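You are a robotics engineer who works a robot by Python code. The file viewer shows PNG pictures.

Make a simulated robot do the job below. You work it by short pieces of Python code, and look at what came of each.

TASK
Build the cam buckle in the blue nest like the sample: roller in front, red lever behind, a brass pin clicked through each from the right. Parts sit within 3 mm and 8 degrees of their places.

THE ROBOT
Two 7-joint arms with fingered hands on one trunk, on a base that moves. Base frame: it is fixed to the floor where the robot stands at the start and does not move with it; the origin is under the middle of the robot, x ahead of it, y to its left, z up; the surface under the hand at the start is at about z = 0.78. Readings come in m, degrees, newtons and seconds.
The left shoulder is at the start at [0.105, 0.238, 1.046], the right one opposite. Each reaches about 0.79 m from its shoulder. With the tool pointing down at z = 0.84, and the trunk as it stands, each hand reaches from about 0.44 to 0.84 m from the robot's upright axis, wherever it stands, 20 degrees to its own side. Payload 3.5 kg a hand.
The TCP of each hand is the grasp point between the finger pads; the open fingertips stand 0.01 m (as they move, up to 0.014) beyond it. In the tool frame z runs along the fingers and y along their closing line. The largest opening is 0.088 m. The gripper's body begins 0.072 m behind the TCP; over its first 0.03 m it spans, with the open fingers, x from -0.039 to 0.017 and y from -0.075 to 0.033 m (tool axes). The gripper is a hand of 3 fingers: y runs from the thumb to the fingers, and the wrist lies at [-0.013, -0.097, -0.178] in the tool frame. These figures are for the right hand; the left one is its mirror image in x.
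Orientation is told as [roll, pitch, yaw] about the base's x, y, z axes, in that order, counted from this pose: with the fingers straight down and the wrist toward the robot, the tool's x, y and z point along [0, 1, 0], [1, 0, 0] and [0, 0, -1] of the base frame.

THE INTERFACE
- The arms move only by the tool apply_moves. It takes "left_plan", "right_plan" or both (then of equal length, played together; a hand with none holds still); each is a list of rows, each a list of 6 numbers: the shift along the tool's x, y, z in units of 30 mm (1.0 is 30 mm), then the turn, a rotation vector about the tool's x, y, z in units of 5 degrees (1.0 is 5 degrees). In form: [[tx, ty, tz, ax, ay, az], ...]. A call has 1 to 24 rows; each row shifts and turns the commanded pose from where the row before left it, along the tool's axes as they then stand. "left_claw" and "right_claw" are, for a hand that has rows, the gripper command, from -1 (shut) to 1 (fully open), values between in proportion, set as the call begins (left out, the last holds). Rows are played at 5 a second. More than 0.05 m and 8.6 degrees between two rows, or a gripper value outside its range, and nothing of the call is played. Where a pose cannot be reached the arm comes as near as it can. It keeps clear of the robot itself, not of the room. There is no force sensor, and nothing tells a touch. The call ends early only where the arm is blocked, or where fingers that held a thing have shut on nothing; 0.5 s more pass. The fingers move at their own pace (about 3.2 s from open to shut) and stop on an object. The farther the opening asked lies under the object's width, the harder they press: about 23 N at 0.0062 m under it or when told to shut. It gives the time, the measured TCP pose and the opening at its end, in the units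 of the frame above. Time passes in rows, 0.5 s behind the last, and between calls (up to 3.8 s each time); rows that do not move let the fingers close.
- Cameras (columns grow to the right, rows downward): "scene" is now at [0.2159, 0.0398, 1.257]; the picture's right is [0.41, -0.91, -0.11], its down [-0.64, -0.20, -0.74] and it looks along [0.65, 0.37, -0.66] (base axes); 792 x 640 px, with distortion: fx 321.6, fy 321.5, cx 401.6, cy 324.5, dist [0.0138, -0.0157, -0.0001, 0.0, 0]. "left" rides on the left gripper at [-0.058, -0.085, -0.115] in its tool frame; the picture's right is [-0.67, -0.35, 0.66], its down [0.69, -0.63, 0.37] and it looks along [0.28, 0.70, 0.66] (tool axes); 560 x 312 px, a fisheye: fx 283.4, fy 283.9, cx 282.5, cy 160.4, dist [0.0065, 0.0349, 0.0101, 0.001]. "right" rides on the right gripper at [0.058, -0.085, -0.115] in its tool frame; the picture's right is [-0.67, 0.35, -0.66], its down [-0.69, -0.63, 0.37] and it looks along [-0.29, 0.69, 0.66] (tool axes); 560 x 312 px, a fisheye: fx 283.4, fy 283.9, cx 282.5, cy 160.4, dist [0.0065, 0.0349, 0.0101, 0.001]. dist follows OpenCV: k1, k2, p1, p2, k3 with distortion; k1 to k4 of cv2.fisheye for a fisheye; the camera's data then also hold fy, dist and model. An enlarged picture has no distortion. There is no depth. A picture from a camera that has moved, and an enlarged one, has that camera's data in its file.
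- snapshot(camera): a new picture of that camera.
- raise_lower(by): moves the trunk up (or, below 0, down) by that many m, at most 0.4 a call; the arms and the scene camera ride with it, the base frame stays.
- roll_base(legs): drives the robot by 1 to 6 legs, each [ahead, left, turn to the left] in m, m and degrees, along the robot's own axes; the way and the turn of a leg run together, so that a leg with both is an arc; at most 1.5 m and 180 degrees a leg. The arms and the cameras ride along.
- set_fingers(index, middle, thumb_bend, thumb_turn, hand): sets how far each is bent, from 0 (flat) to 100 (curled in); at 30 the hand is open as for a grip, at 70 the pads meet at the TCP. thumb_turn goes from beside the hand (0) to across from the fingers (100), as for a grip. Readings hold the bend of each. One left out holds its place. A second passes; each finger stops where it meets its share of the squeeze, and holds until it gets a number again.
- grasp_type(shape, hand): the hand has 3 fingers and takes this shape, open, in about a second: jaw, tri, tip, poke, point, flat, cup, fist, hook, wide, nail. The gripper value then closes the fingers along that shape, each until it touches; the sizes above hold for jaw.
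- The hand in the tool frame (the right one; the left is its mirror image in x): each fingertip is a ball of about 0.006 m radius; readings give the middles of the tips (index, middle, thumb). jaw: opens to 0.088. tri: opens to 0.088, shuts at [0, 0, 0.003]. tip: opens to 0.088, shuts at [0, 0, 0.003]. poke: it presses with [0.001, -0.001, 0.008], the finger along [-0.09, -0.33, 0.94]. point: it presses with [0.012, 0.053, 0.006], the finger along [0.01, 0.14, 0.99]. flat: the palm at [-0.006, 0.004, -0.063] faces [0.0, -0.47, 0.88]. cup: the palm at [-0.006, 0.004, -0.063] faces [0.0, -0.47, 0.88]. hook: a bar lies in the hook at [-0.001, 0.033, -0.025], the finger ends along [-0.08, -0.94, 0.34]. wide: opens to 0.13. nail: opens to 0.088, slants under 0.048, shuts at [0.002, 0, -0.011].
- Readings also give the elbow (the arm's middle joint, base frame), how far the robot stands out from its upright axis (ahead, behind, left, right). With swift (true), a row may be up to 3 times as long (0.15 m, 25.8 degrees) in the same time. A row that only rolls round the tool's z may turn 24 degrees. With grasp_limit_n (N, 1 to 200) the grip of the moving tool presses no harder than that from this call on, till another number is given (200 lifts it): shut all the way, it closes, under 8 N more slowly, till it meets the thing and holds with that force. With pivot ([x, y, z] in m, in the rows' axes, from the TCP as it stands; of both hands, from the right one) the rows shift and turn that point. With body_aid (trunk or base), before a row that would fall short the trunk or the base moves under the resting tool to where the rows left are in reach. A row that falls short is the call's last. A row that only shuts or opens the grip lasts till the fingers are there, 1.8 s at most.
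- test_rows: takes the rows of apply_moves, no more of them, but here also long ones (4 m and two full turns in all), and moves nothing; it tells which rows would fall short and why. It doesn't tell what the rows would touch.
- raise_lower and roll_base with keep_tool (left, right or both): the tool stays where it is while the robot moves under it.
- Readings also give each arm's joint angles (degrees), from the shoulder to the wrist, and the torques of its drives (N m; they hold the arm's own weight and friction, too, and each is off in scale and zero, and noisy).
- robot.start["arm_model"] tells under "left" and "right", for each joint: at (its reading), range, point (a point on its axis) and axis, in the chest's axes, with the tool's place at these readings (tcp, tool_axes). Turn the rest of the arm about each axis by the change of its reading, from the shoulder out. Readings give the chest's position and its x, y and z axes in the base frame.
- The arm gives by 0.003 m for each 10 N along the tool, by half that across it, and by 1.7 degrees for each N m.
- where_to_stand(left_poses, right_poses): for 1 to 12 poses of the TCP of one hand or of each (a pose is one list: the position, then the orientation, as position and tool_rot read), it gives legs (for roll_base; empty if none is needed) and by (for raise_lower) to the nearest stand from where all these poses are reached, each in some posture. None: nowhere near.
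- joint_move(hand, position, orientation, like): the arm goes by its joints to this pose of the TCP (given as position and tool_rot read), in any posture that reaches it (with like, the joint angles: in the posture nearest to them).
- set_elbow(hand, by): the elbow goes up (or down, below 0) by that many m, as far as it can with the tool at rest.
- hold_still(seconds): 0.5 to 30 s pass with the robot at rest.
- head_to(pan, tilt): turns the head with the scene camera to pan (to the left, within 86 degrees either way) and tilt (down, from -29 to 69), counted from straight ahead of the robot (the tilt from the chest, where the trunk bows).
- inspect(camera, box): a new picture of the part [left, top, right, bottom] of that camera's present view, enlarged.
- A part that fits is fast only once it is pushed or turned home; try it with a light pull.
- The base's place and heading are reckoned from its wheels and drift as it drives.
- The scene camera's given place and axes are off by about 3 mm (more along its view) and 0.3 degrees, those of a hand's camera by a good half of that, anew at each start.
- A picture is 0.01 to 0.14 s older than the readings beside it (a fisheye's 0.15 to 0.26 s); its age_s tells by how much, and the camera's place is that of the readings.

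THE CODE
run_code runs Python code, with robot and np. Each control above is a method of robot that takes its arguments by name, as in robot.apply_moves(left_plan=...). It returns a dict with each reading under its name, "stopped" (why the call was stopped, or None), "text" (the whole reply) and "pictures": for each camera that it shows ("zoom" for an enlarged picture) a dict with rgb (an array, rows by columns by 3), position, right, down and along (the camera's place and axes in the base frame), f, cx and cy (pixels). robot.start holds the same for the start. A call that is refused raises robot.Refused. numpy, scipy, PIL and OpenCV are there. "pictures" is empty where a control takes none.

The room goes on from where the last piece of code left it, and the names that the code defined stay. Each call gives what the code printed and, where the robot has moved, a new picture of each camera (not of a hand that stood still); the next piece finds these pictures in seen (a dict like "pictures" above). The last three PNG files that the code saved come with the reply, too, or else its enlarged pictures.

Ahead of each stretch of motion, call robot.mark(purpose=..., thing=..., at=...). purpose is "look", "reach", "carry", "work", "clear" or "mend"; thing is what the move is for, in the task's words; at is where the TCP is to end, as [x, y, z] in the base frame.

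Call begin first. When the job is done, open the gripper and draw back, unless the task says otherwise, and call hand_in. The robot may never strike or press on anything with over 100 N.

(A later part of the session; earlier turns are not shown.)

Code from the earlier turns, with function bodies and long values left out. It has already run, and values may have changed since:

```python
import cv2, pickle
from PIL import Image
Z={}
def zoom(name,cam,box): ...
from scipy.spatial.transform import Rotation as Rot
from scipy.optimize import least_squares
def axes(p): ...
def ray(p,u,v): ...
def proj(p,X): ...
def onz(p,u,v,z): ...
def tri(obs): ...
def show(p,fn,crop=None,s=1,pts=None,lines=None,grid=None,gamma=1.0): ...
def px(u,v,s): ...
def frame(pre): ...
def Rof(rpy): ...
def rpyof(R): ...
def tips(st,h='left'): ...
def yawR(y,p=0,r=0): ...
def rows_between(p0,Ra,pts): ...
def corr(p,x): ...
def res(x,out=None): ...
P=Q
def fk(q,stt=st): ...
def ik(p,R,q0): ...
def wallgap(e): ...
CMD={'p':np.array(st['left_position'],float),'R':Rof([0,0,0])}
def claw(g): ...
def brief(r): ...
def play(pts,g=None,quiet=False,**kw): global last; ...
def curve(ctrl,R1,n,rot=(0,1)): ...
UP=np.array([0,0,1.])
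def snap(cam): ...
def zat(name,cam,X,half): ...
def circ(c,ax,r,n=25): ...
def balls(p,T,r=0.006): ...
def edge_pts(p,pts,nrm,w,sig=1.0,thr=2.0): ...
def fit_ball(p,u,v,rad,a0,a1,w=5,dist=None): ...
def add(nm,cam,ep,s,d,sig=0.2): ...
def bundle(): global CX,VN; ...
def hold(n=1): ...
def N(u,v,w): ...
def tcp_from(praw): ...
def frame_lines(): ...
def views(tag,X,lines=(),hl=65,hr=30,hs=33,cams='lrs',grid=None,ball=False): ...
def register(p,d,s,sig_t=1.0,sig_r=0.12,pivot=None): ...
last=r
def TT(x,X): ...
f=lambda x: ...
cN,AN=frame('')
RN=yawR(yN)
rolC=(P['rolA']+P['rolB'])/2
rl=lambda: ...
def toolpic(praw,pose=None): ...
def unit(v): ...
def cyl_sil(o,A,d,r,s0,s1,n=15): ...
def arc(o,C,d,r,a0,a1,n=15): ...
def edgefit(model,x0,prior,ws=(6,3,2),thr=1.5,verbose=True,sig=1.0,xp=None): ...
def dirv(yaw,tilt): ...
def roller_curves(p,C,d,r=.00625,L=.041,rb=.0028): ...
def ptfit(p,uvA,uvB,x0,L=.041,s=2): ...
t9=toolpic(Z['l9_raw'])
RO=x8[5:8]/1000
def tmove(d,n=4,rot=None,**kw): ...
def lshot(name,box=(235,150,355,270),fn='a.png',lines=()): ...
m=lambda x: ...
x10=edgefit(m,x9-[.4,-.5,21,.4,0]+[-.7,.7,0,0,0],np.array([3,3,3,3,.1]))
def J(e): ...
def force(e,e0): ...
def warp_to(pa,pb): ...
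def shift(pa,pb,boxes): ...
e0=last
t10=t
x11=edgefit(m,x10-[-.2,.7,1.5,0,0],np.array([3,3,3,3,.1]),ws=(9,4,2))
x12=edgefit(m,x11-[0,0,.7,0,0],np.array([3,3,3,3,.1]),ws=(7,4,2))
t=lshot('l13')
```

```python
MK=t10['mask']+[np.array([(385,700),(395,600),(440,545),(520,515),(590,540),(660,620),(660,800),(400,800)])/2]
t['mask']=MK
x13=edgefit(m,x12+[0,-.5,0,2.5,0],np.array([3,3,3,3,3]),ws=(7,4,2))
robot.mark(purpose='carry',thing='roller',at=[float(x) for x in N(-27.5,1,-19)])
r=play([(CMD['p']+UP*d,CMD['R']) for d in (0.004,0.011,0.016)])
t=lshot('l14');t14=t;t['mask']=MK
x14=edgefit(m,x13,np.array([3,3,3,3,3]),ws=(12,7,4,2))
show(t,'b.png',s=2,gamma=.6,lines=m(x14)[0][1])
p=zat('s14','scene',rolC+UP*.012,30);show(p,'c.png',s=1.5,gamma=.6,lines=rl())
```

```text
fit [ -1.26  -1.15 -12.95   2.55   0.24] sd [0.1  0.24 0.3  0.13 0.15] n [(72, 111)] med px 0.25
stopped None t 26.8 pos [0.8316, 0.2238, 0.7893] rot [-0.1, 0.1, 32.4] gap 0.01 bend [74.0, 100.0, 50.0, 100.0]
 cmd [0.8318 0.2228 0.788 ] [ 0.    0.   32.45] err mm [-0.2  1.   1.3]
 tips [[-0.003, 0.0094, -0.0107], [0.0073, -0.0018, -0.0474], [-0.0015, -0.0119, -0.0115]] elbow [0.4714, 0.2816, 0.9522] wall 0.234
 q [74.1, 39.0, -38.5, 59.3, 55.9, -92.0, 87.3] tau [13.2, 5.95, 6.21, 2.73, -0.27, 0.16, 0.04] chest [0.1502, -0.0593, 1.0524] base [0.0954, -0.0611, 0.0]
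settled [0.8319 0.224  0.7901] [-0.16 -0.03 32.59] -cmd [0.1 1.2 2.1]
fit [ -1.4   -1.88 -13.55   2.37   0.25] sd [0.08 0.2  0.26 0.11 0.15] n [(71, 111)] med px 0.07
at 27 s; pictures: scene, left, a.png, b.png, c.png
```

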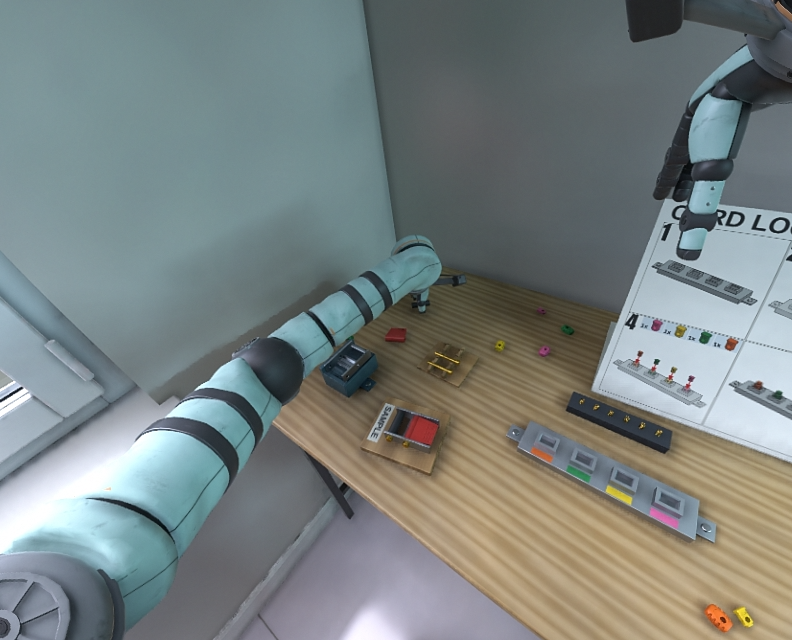

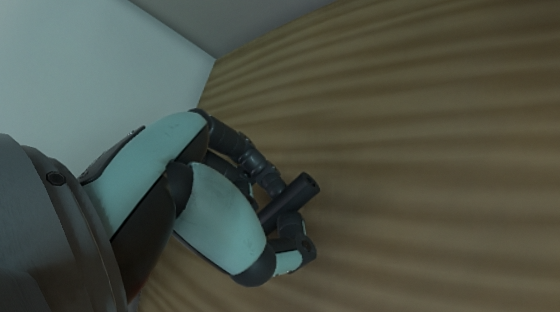

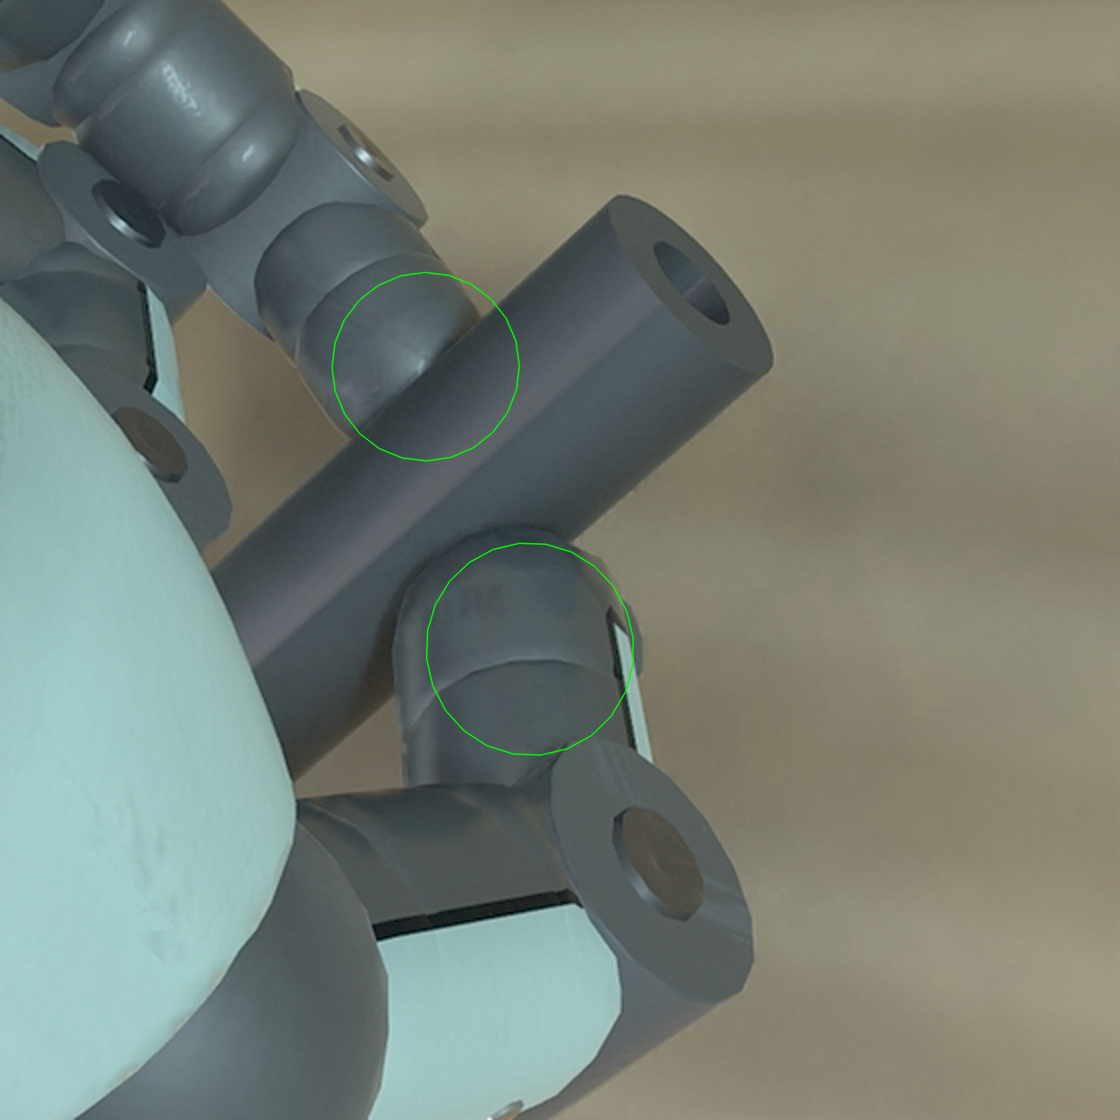

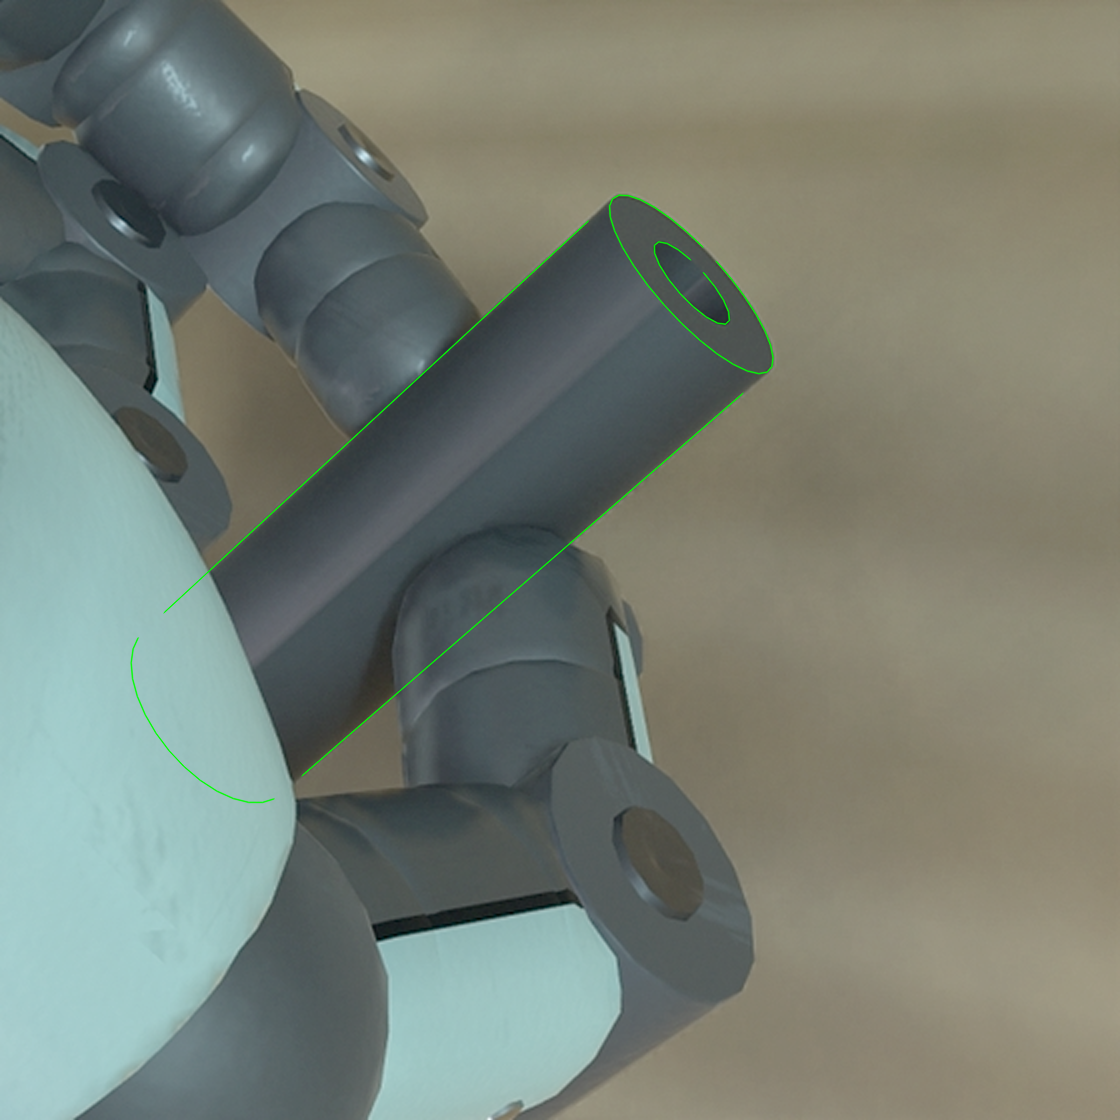

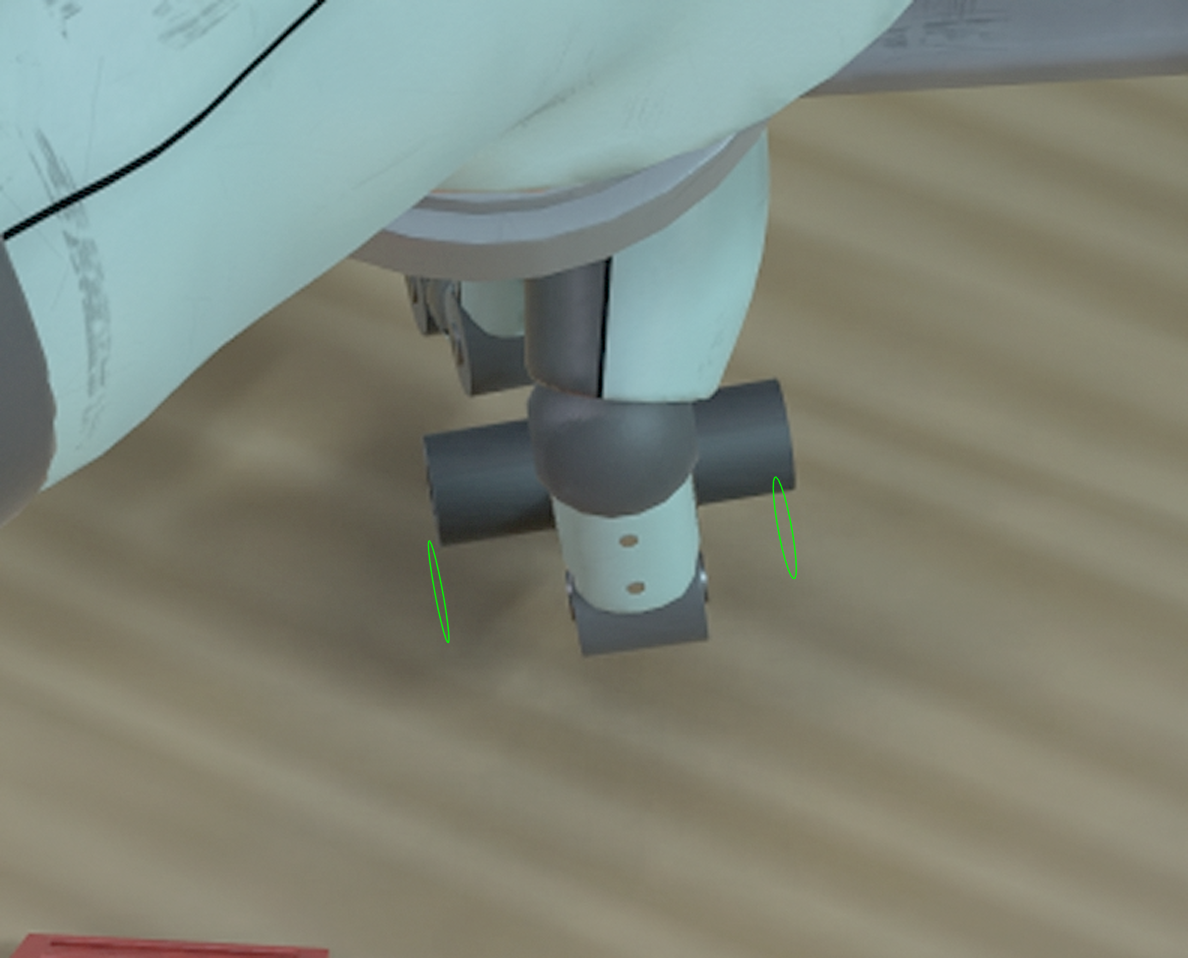

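```python
r=robot.hold_still(seconds=1.5);last=r;brief(r)
t=lshot('l15');t15=t;t['mask']=MK
x15=edgefit(m,x14,np.array([3,3,3,3,3]),ws=(12,7,4,2))
print(shift(t14,t,[(160,55,205,95),(300,400,360,470),(160,135,200,175),(220,320,290,360),(320,110,370,170)]))
```

```text
stopped None t 28.3 pos [0.8313, 0.2237, 0.7895] rot [-0.1, 0.1, 32.4] gap 0.01 bend [74.0, 100.0, 50.0, 100.0]
 cmd [0.8318 0.2228 0.788 ] [ 0.    0.   32.45] err mm [-0.5  0.9  1.5]
 tips [[-0.003, 0.0094, -0.0107], [0.0073, -0.0018, -0.0474], [-0.0015, -0.0119, -0.0115]] elbow [0.4699, 0.2817, 0.9507] wall 0.235
 q [74.1, 39.0, -38.5, 59.4, 55.9, -92.1, 87.4] tau [13.43, 5.74, 5.77, 2.47, -0.39, 0.2, 0.02] chest [0.1501, -0.0592, 1.0525] base [0.0954, -0.061, 0.0]
settled [0.8316 0.2239 0.7903] [-0.17 -0.01 32.6 ] -cmd [-0.2  1.1  2.3]
fit [ -1.38  -1.84 -13.49   2.38   0.3 ] sd [0.08 0.19 0.25 0.11 0.14] n [(70, 111)] med px 0.05
[(array([0., 0.]), 1.0), (array([0., 0.]), 1.0), (array([0., 0.]), 0.99), (array([0., 0.]), 0.99), (array([0., 0.]), 1.0)]
at 28 s; pictures: scene, a.png
```

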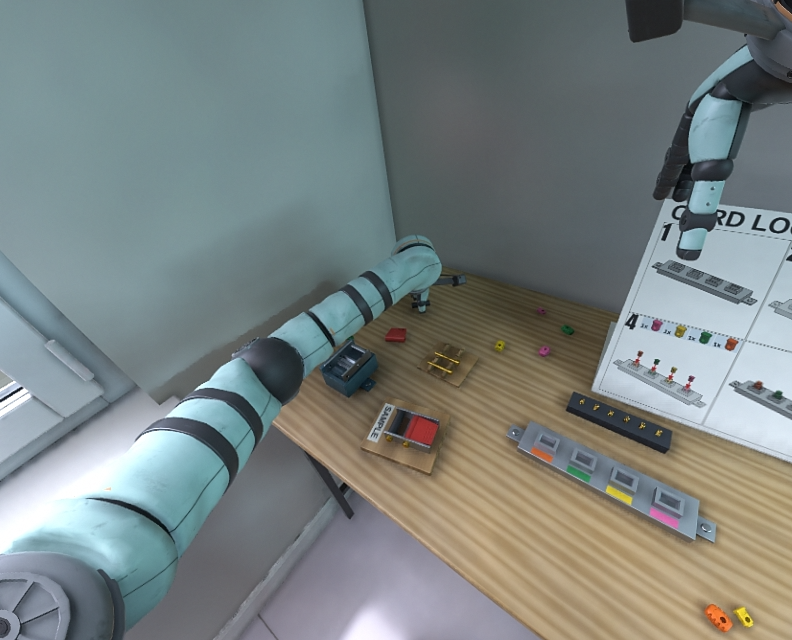

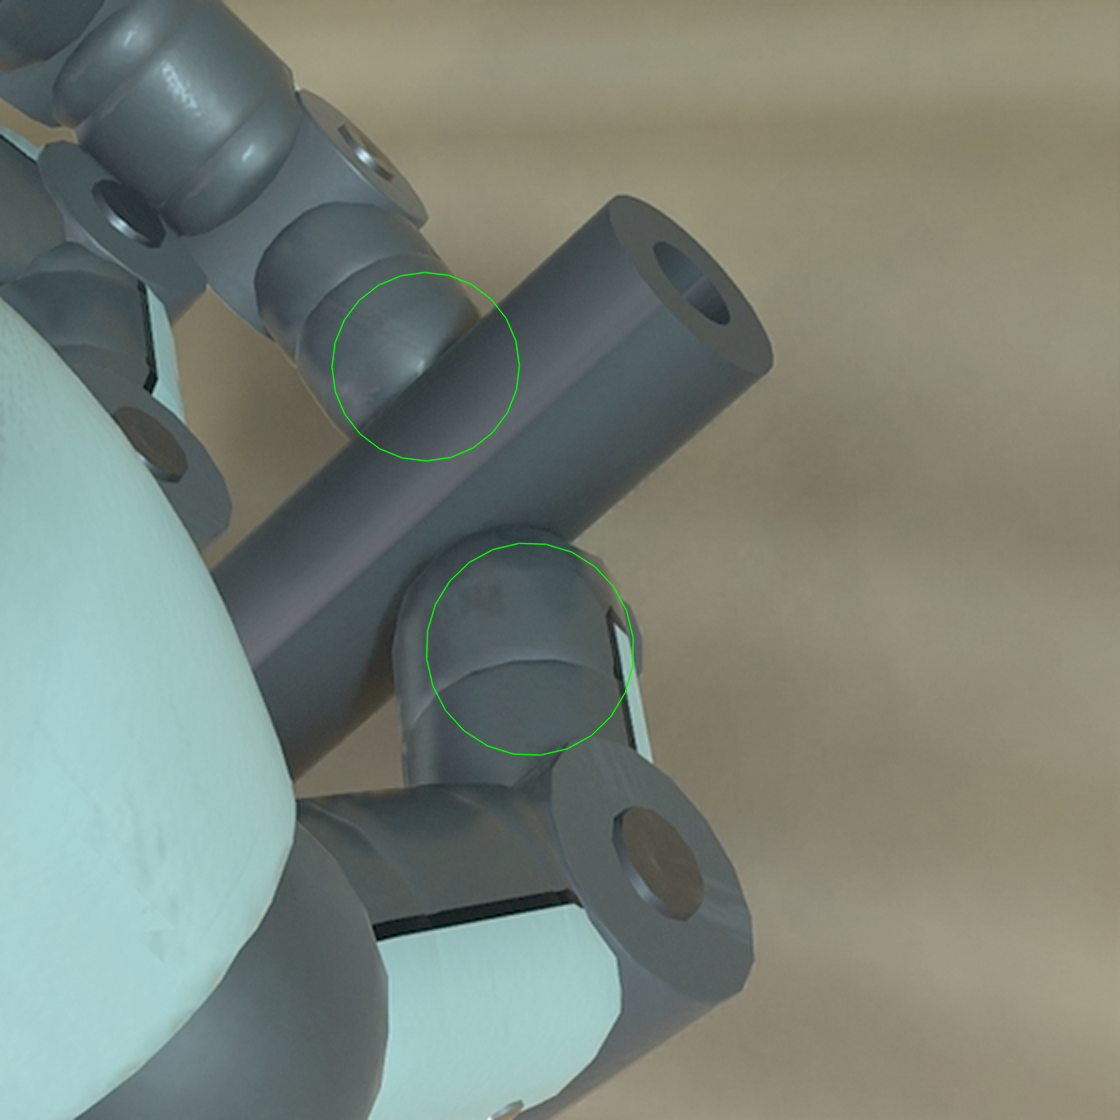

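```python
CMD['p']=CMD['p']+np.array([0,.0007,.0010])
def align(d,Rref):
    ax=np.cross(d,[1,0,0]);an=np.arcsin(np.linalg.norm(ax));return Rref@Rot.from_rotvec(unit(ax)*an).as_matrix()
R1=align(dirv(*x15[3:5]),RN);tgt=N(-27.45,0,13)-R1@(x15[:3]/1000)
pts=curve([CMD['p']+UP*0.09,tgt+UP*0.055,tgt],R1,18,rot=(0.05,.9))
print([((q[0]-cN)@AN*1000).round(0).tolist() for q in pts])
r=play(pts)
t=lshot('l16',box=(235,150,385,300));t16=t
views('16',N(-20,0,3),frame_lines(),cams='s')
a,b=tcp_from(Z['l16_raw']);show(toolpic(Z['l16_raw'],(a,b)),'b.png',s=2,gamma=.6,lines=frame_lines())
```

```text
[[225.0, -4.0, -44.0], [224.0, -4.0, -37.0], [221.0, -4.0, -27.0], [213.0, -4.0, -14.0], [199.0, -4.0, -2.0], [181.0, -3.0, 9.0], [159.0, -3.0, 18.0], [135.0, -2.0, 25.0], [110.0, -2.0, 30.0], [84.0, -1.0, 32.0], [59.0, -0.0, 33.0], [36.0, 0.0, 32.0], [15.0, 1.0, 28.0], [-3.0, 1.0, 23.0], [-16.0, 1.0, 16.0], [-23.0, 1.0, 8.0], [-26.0, 2.0, 2.0], [-26.0, 2.0, -0.0]]
stopped None t 32.9 pos [0.5871, 0.2807, 0.8353] rot [0.4, 0.1, -9.5] gap 0.0079 bend [74.0, 100.0, 50.0, 100.0]
 cmd [0.588  0.2823 0.8349] [ 0.3  -0.01 -9.89] err mm [-0.9 -1.6  0.4]
 tips [[-0.003, 0.0094, -0.0107], [0.0073, -0.0018, -0.0474], [-0.0018, -0.012, -0.0113]] elbow [0.2543, 0.4733, 0.9947] wall 0.096
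 q [21.4, 81.4, -5.3, 123.8, 83.1, -75.3, 55.6] tau [5.4, 8.74, 7.41, 0.25, -0.13, 0.25, -0.01] chest [0.147, -0.0594, 1.0511] base [0.0954, -0.061, 0.0]
settled [0.5886 0.2811 0.8356] [ 0.4   0.09 -9.67] -cmd [ 0.6 -1.2  0.8]
at 33 s; pictures: scene, left, a.png, c.png, b.png
```

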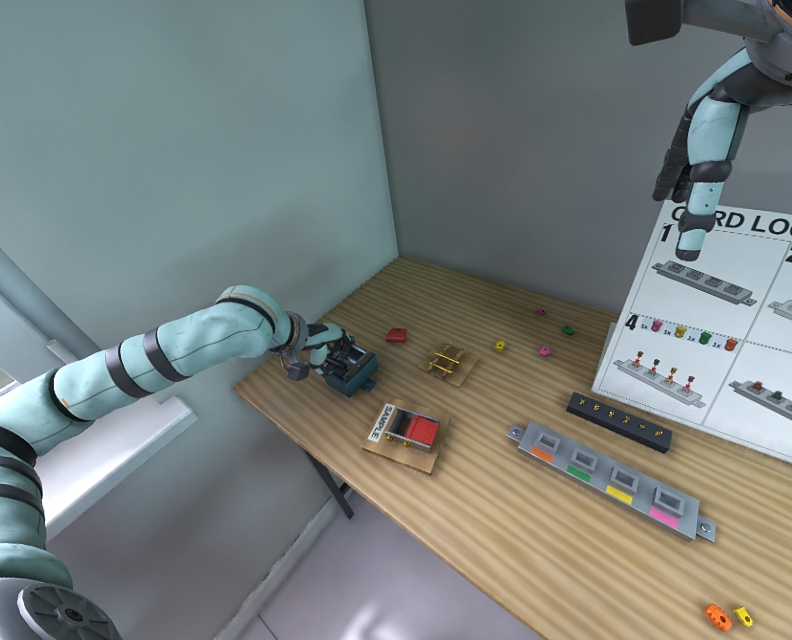

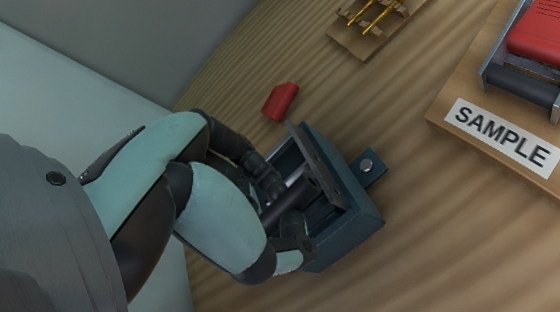

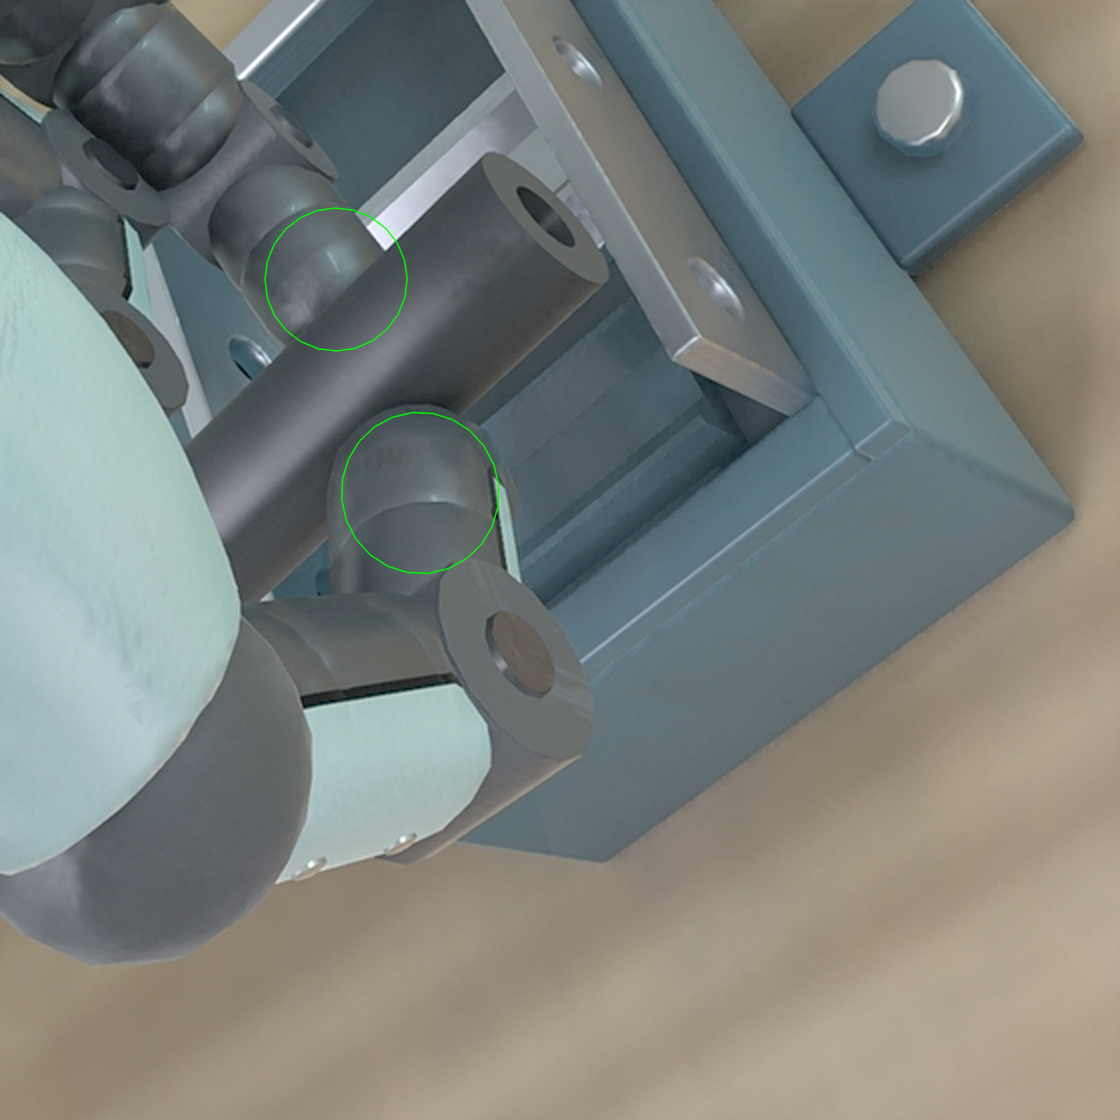

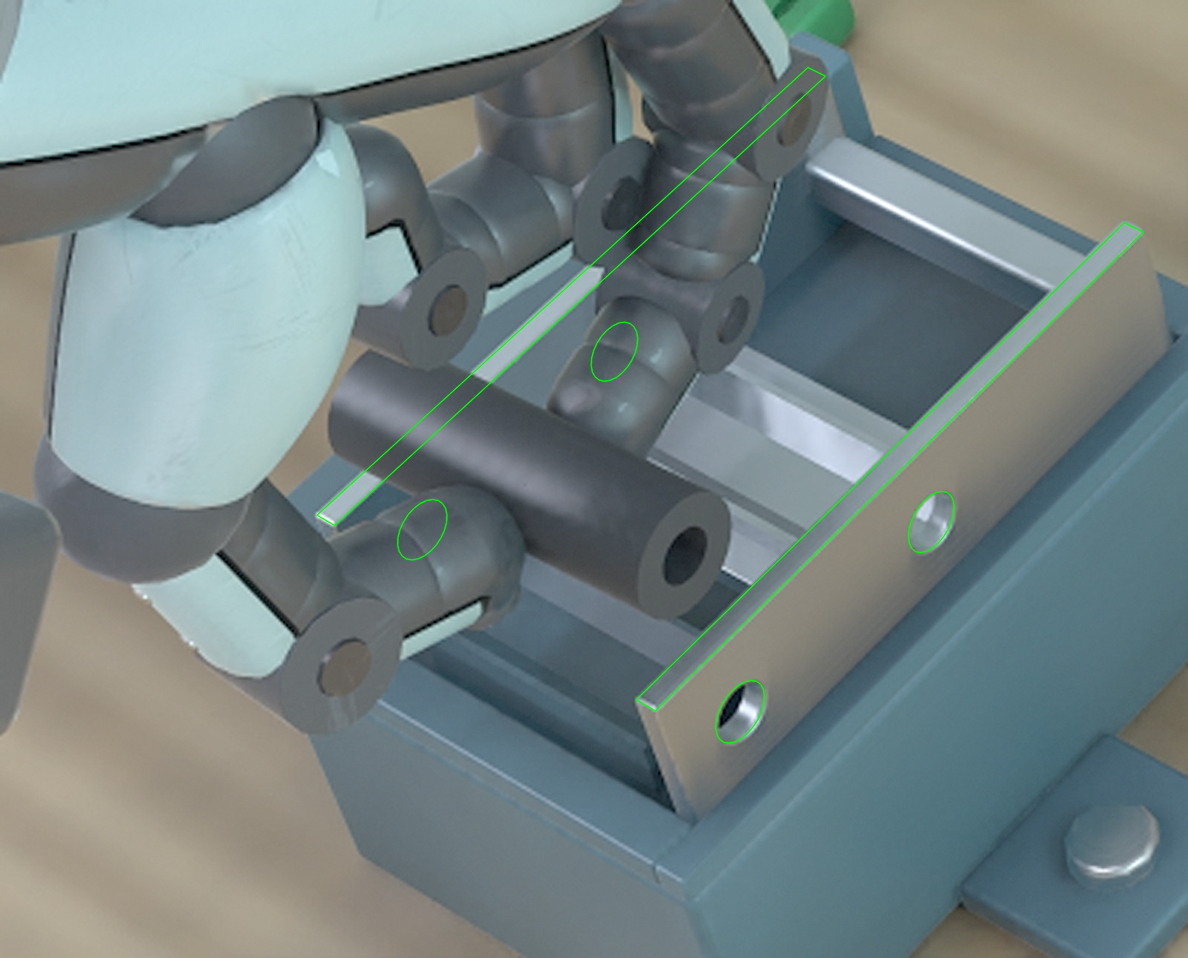

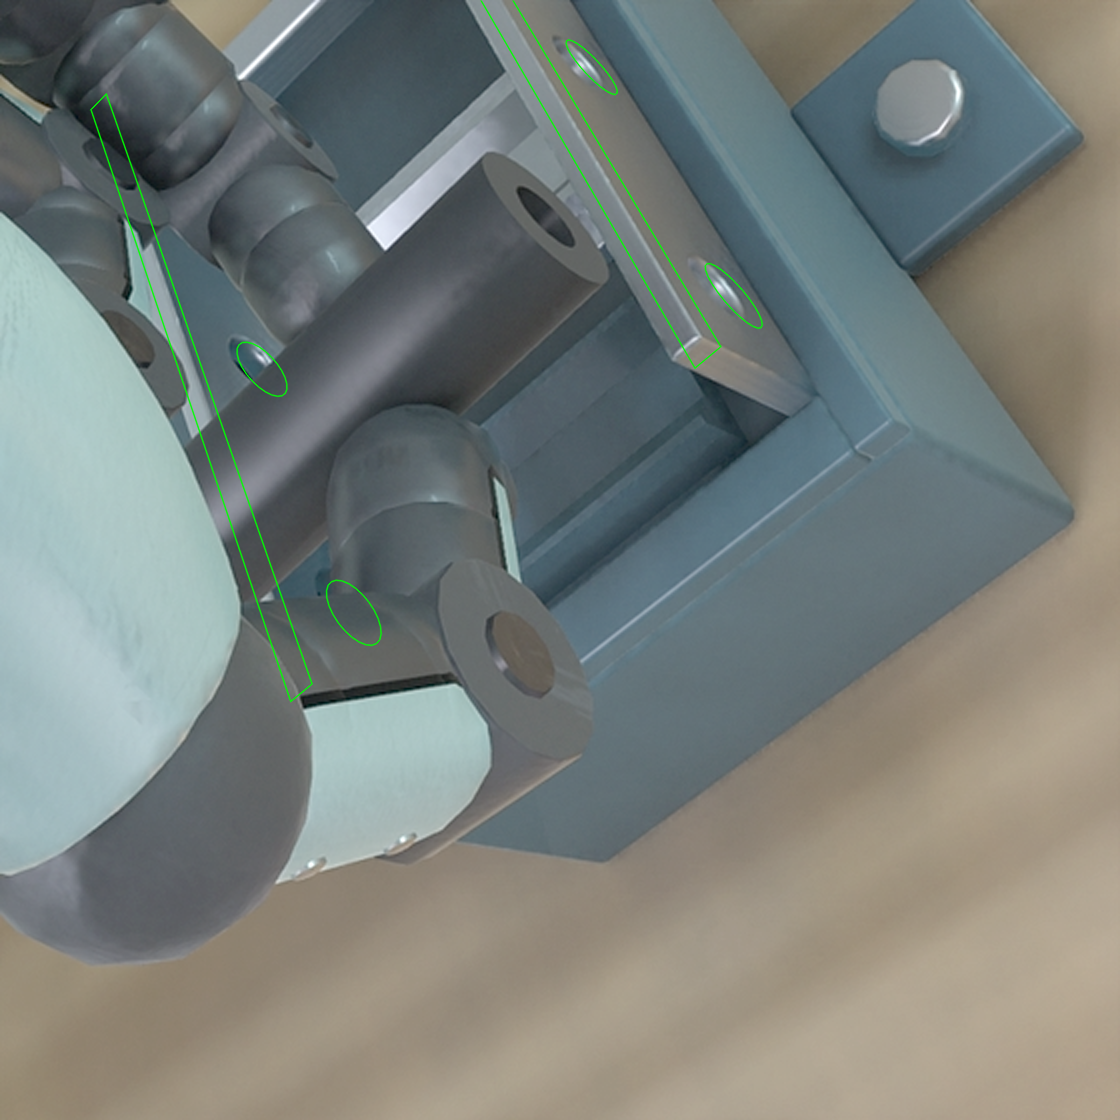

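```python
print(last['stands out'])
P['hRF']=N(-27.45,-23.8,-9.5);P['hRB']=N(.6,-23.8,-9.5);P['hLF']=N(-27.45,21.2,-9.5);P['hLB']=N(.6,21.2,-9.5)
def worldpic(name):
    a,b=tcp_from(Z[name+'_raw']);Rm=Rot.from_matrix([b,Rof(last['left_tool_rot'])]).mean().as_matrix()
    return toolpic(Z[name+'_raw'],((a+np.array(last['left_position']))/2,Rm))
def tcp_of(pw):
    t0=toolpic(pw);R=axes(pw)@axes(t0).T;return pw['position']-R@t0['position'],R
lw=register(worldpic('l16'),[('hRF',(717,287)),('hRB',(577,62)),('hLB',(253,363)),('screw',(918,100)),('nFR',(1076,517)),('nFL',(607,863)),('RFi',(672,357)),('RFo',(697,337))],2,sig_t=1.2,sig_r=.1)
sw=register(Z['s16'],[('hRF',(741,712)),('hRB',(931,522)),('RFi',(636,700)),('RFo',(657,712)),('RBo',(1143,231)),('LFo',(317,515)),('screw',(1113,840)),('nFL',(360,855))],1.5,sig_t=.5,sig_r=.03)
tp,tR=tcp_of(lw);print('true tcp',tp,rpyof(tR),(tp-CMD['p'])*1000)
def toN(X): return (np.array(X)-cN)@AN*1000
def ndir(a,b): return AN@unit([np.tan(np.radians(a)),1,np.tan(np.radians(b))])
def nang(d): d=AN.T@d;return np.degrees([np.arctan2(d[0],d[1]),np.arctan2(d[2],d[1])])
x0=np.r_[toN(tp+tR@x15[:3]/1000),nang(tR@dirv(*x15[3:5])),1];print('from hand',x0)
lw['mask']=[np.array([(0,200),(195,430),(250,600),(250,900),(0,900)])/2,np.array([(320,540),(330,450),(380,400),(450,398),(520,470),(530,620),(320,620)])/2]
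sw['mask']=[np.array([(405,490),(470,478),(520,510),(535,570),(400,600)])/1.5,np.array([(365,330),(385,358),(440,378),(480,330)])/1.5]
m2=lambda x:[(p,roller_curves(p,N(*x[:3]),ndir(*x[3:5]),*(RO*x[5]))) for p in (lw,sw)]
xr=edgefit(m2,x0,np.array([3,3,3,3,3,.03]),ws=(9,5,3,2))
show(lw,'a.png',s=2,gamma=.6,lines=m2(xr)[0][1]+frame_lines());show(sw,'b.png',s=1.5,gamma=.6,lines=m2(xr)[1][1]+frame_lines())
```

```text
[0.576, 0.251, 0.604, 0.382]
reg [ 0.8   0.15 -1.42  0.01 -0.07  0.03] res mm [-0.2   0.05 -0.04  0.01 -0.15 -0.19 -0.11  0.16  0.15 -0.1  -0.03 -0.
  0.15  0.05  0.23  0.02]
reg [-0.14 -0.03  0.4  -0.   -0.   -0.01] res mm [-0.05  0.    0.08  0.    0.12 -0.06 -0.11 -0.07 -0.04  0.19  0.02  0.02
 -0.15 -0.27  0.12  0.17]
true tcp [0.5865 0.2804 0.836 ] [ 0.4633  0.051  -9.5846] [-1.4886 -1.9056  1.0973]
from hand [-28.4767  -2.2249  14.0949  -0.3005   0.1588   1.    ]
Traceback (most recent call last):
  File "code37", line 19, in <module>
    xr=edgefit(m2,x0,np.array([3,3,3,3,3,.03]),ws=(9,5,3,2))
  File "code28", line 28, in edgefit
    s=least_squares(f,x,loss='cauchy',f_scale=1.5);x=s.x
  File "code28", line 27, in f
    def f(x): return np.concatenate([((proj(p,np.concatenate(C))-E)*nr).sum(1)[ok]/0.6 for (p,C),(E,nr,ok) in zip(model(x),M)]+[(x-xp)/prior])
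                                       ~~~~~~~~~~~~~~~~~~~~~~~~~^~
ValueError: operands could not be broadcast together with shapes (78,2) (111,2)
at 33 s; pictures: none, as the robot has not moved
```

```python
def edgefit(model,x0,prior,ws=(6,3,2),thr=1.5,verbose=True,sig=1.0,xp=None):
    x=np.array(x0,float);xp=x.copy() if xp is None else np.array(xp,float);prior=np.array(prior,float)
    for w in ws:
        M=[]
        for p,C in model(x):
            pts=[];nr=[]
            for c_ in C:
                q=proj(p,c_);t=np.gradient(q,axis=0);t/=np.linalg.norm(t,axis=1)[:,None];pts.append(q);nr.append(np.c_[-t[:,1],t[:,0]])
            pts=np.concatenate(pts);nr=np.concatenate(nr);E,ok=edge_pts(p,pts,nr,w,thr=thr,sig=sig)
            Hh,W=p['rgb'].shape[:2];ok&=(pts[:,0]>3)&(pts[:,0]<W-4)&(pts[:,1]>3)&(pts[:,1]<Hh-4)
            for poly in p.get('mask',[]): ok&=np.array([cv2.pointPolygonTest(np.float32(poly),(float(u),float(v)),False)<0 for u,v in pts])
            M.append((E,nr,ok))
        def f(x): return np.concatenate([((proj(p,np.concatenate(C))-E)*nr).sum(1)[ok]/0.6 for (p,C),(E,nr,ok) in zip(model(x),M)]+[(x-xp)/prior])
        xb=x.copy();s=least_squares(lambda d:f(xb+d*prior*.3),np.zeros(len(x)),loss='cauchy',f_scale=1.5,diff_step=None,bounds=(-6,6));x=xb+s.x*prior*.3
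    if verbose: print('fit',x.round(3),'sd',(np.sqrt(np.diag(np.linalg.inv(s.jac.T@s.jac)))*prior*.3).round(2),'n',[(int(m[2].sum()),len(m[2])) for m in M],'med px',(np.median(np.abs(f(x)[:-len(x)]))*.6).round(2))
    return x
xr=edgefit(m2,x0,np.array([3,3,3,3,3,.03]),ws=(9,5,3,2))
show(lw,'a.png',s=2,gamma=.6,lines=m2(xr)[0][1]+frame_lines());show(sw,'b.png',s=1.5,gamma=.6,lines=m2(xr)[1][1]+frame_lines())
```

```text
fit [-27.285  -1.522  11.898  -2.359   0.15    1.008] sd [0.04 0.06 0.08 0.08 0.13 0.  ] n [(38, 111), (91, 111)] med px 0.26
at 33 s; pictures: a.png, b.png
```

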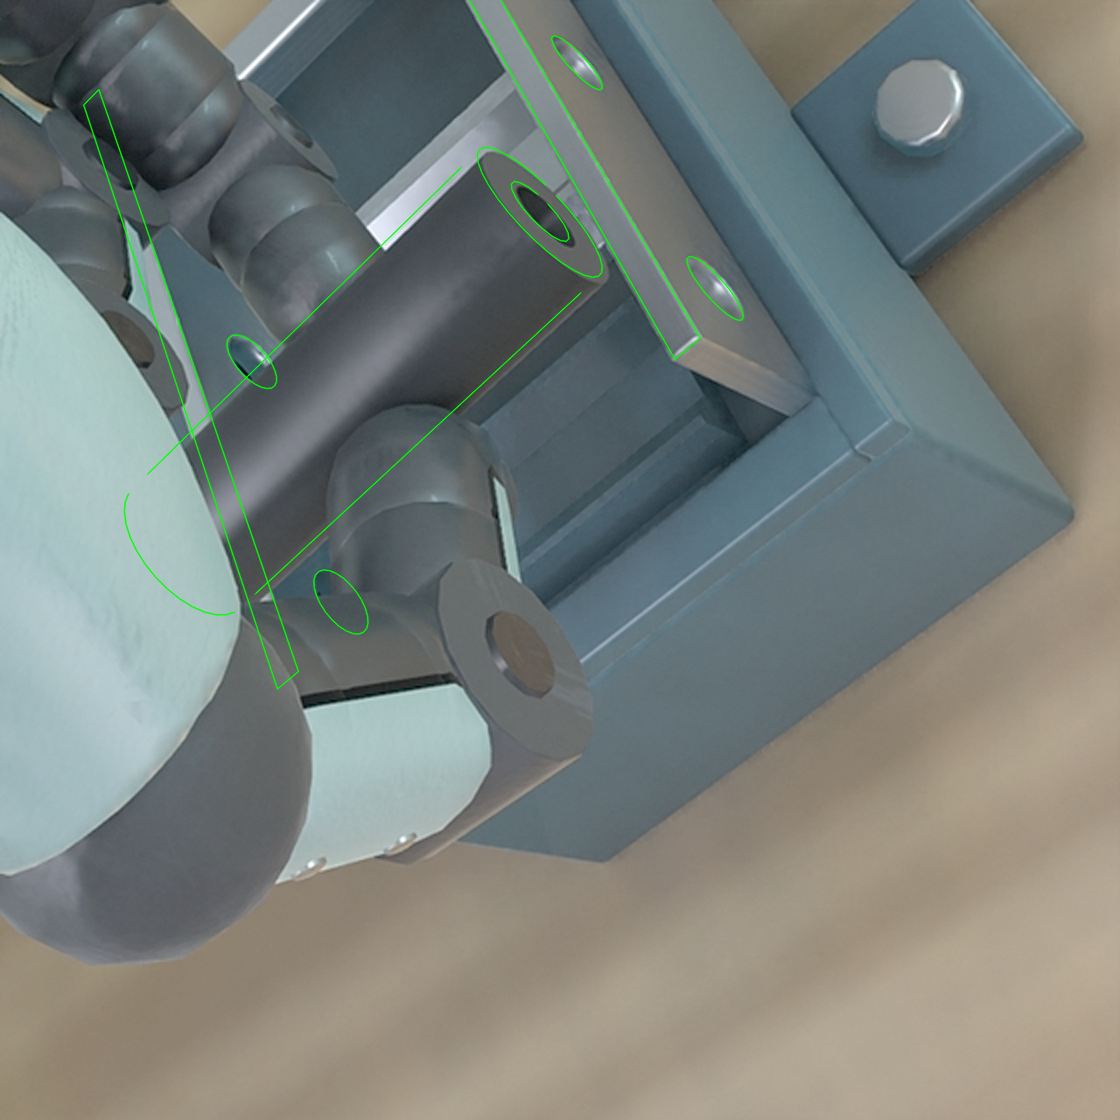

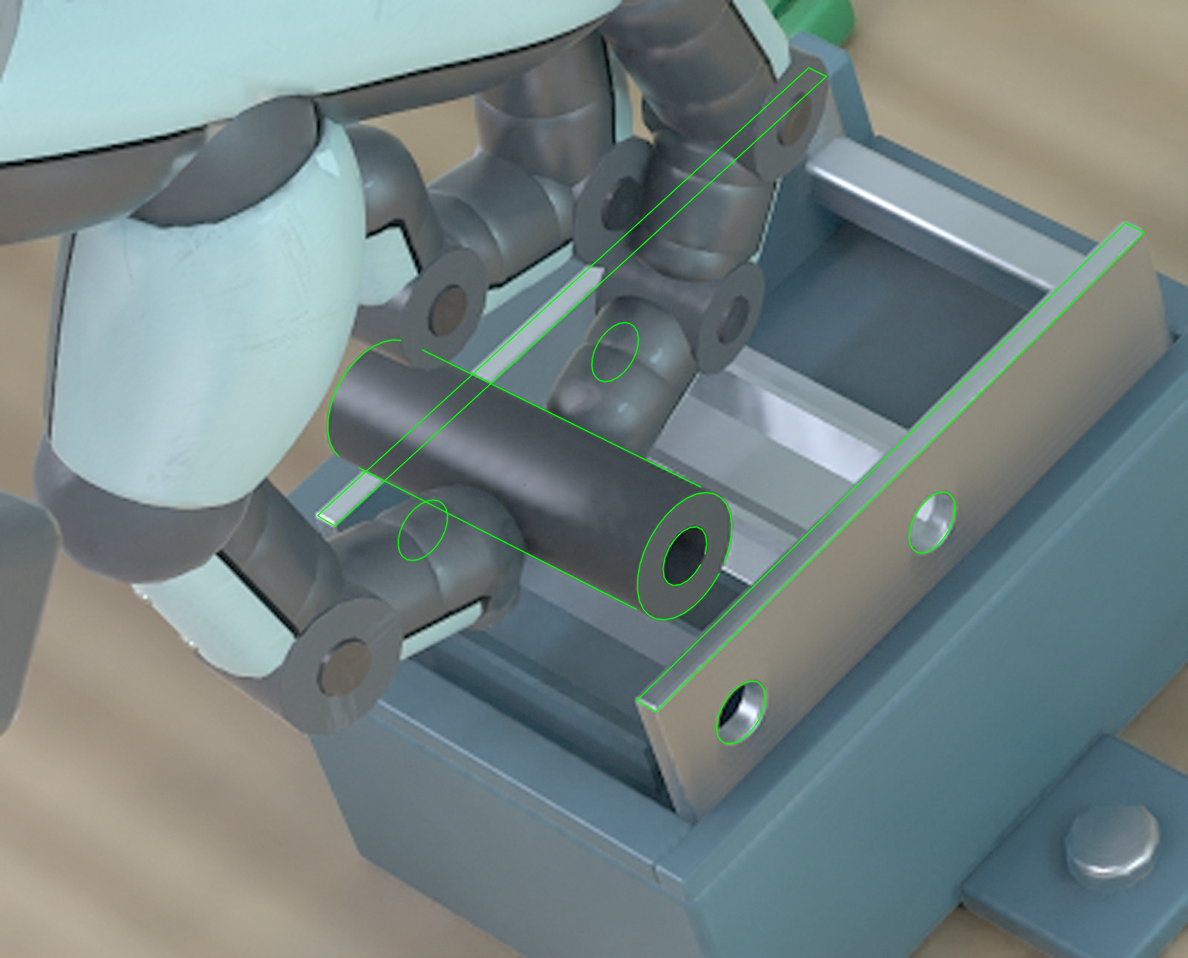

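```python
X,e=tri([(lw,*px(546,216,2)),(sw,*px(684,556,1.5))]);print(toN(X),e)
x0=np.r_[toN(X+ndir(-2.3,0)*.0206),-2.3,0,1.01]
xr=edgefit(m2,x0,np.array([3,3,3,3,3,.03]),ws=(5,4,3,2))
show(lw,'a.png',s=2,gamma=.6,lines=m2(xr)[0][1]+frame_lines());show(sw,'b.png',s=1.5,gamma=.6,lines=m2(xr)[1][1]+frame_lines())
print('in tool',(N(*xr[:3])-tp)@tR*1000,RO*xr[5])
```

```text
[-26.5045 -21.9399  11.3564] [0.28, 0.28]
fit [-27.296  -1.547  11.927  -2.377   0.179   1.007] sd [0.04 0.06 0.08 0.08 0.13 0.  ] n [(36, 111), (90, 111)] med px 0.24
in tool [ -0.7769  -0.6268 -11.3181] [0.0065 0.0411 0.003 ]
at 33 s; pictures: a.png, b.png
```

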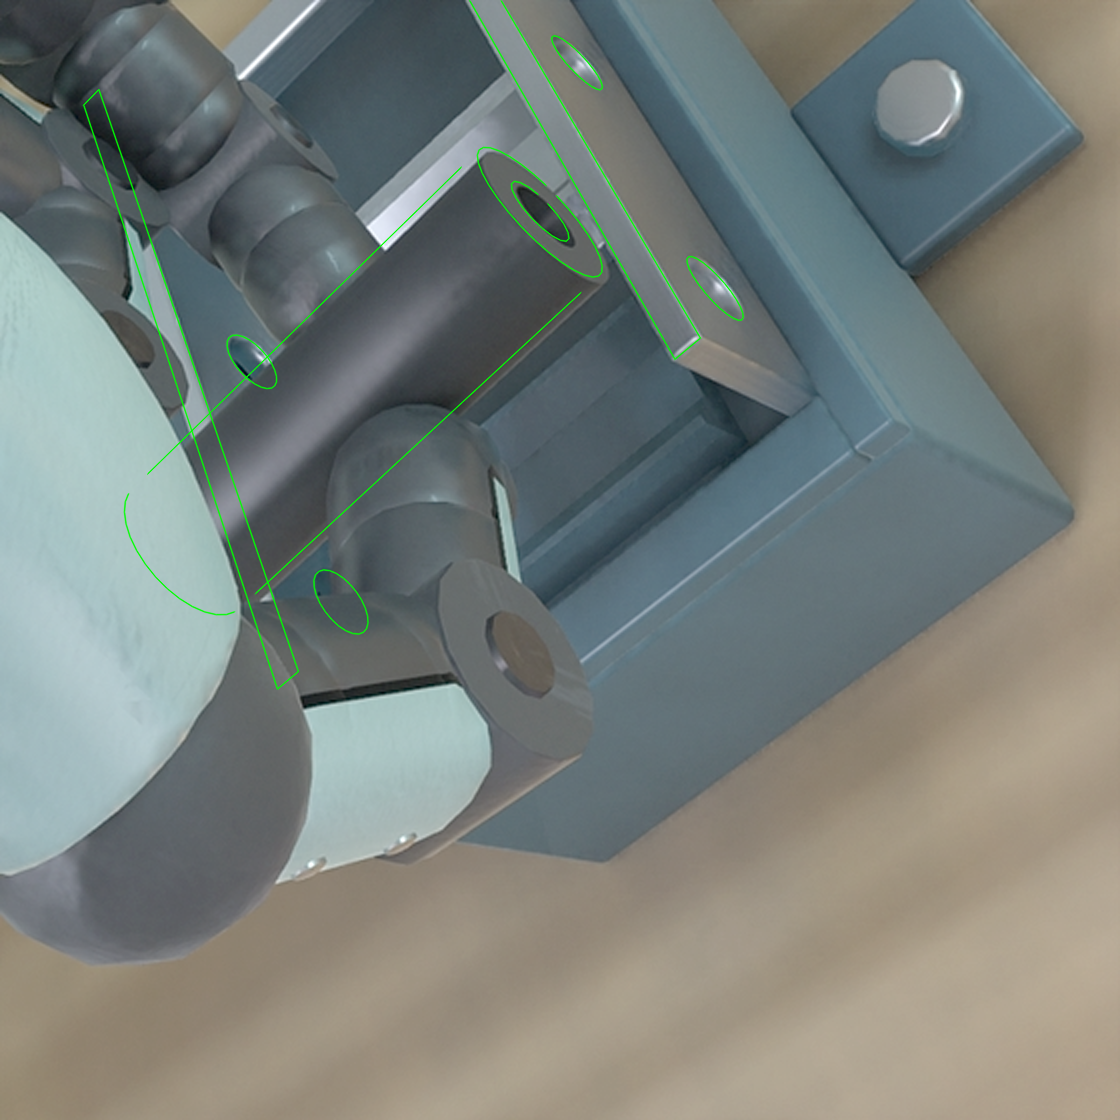

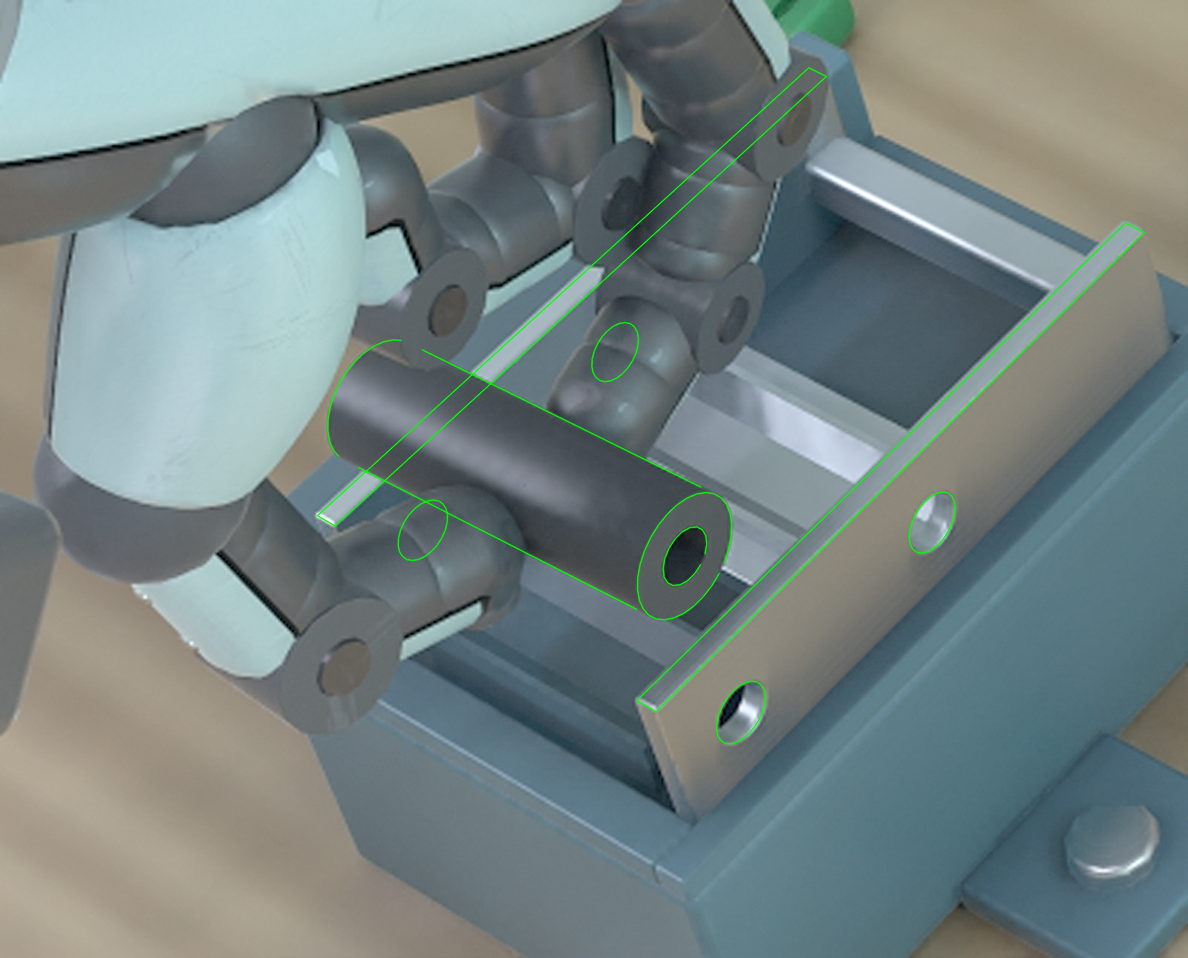

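```python
HP=np.array([-27.45,0.6,-9.5,-23.8,21.2,3.3])
def holes(h=None,which=('RF','RB','LF','LB')):
    h=HP if h is None else h
    return [circ(N(h[0] if k[1]=='F' else h[1],h[3] if k[0]=='R' else h[4],h[2]),AN[:,1],h[5]/1000,33)[:-1] for k in which]
def shifted(p,d):
    q=dict(p);q['position']=p['position']+AN@np.array(d)/1000;return q
def reg_holes(p,which,ws=(3,2,1.5),st_=1.0,verbose=True):
    mm=lambda x:[(shifted(p,x),holes(None,which))]
    x=edgefit(mm,np.zeros(3),np.ones(3)*st_,ws=ws,thr=1.0,sig=.8,verbose=verbose);return shifted(p,x)
pl=zoom('l16b_raw','left',[250,140,350,240]);lwb=dict(pl);lwb.update({k:lw[k] for k in('position','right','down','along')})
def tiles(ps,fn,lines,centers,size=70,s=4):
    ims=[]
    for p in ps:
        row=[]
        for X in centers:
            u,v=proj(p,X)[0];Hh,W=p['rgb'].shape[:2];u=int(np.clip(u,size//2,W-size//2));v=int(np.clip(v,size//2,Hh-size//2))
            show(p,'_t.bmp',crop=(u-size//2,v-size//2,u+size//2,v+size//2),s=s,gamma=.7,lines=lines);row.append(np.array(Image.open('_t.bmp')))
        ims.append(np.hstack(row))
    Image.fromarray(np.vstack(ims)).save(fn)
cs=[P['hRF'],P['hRB'],P['hLB'],P['RFo']]
tiles([lwb,sw,Z['s7n']],'a.png',None,cs)
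tiles([lwb,sw],'b.png',frame_lines(),cs)
```

```text
at 33 s; pictures: a.png, b.png
```

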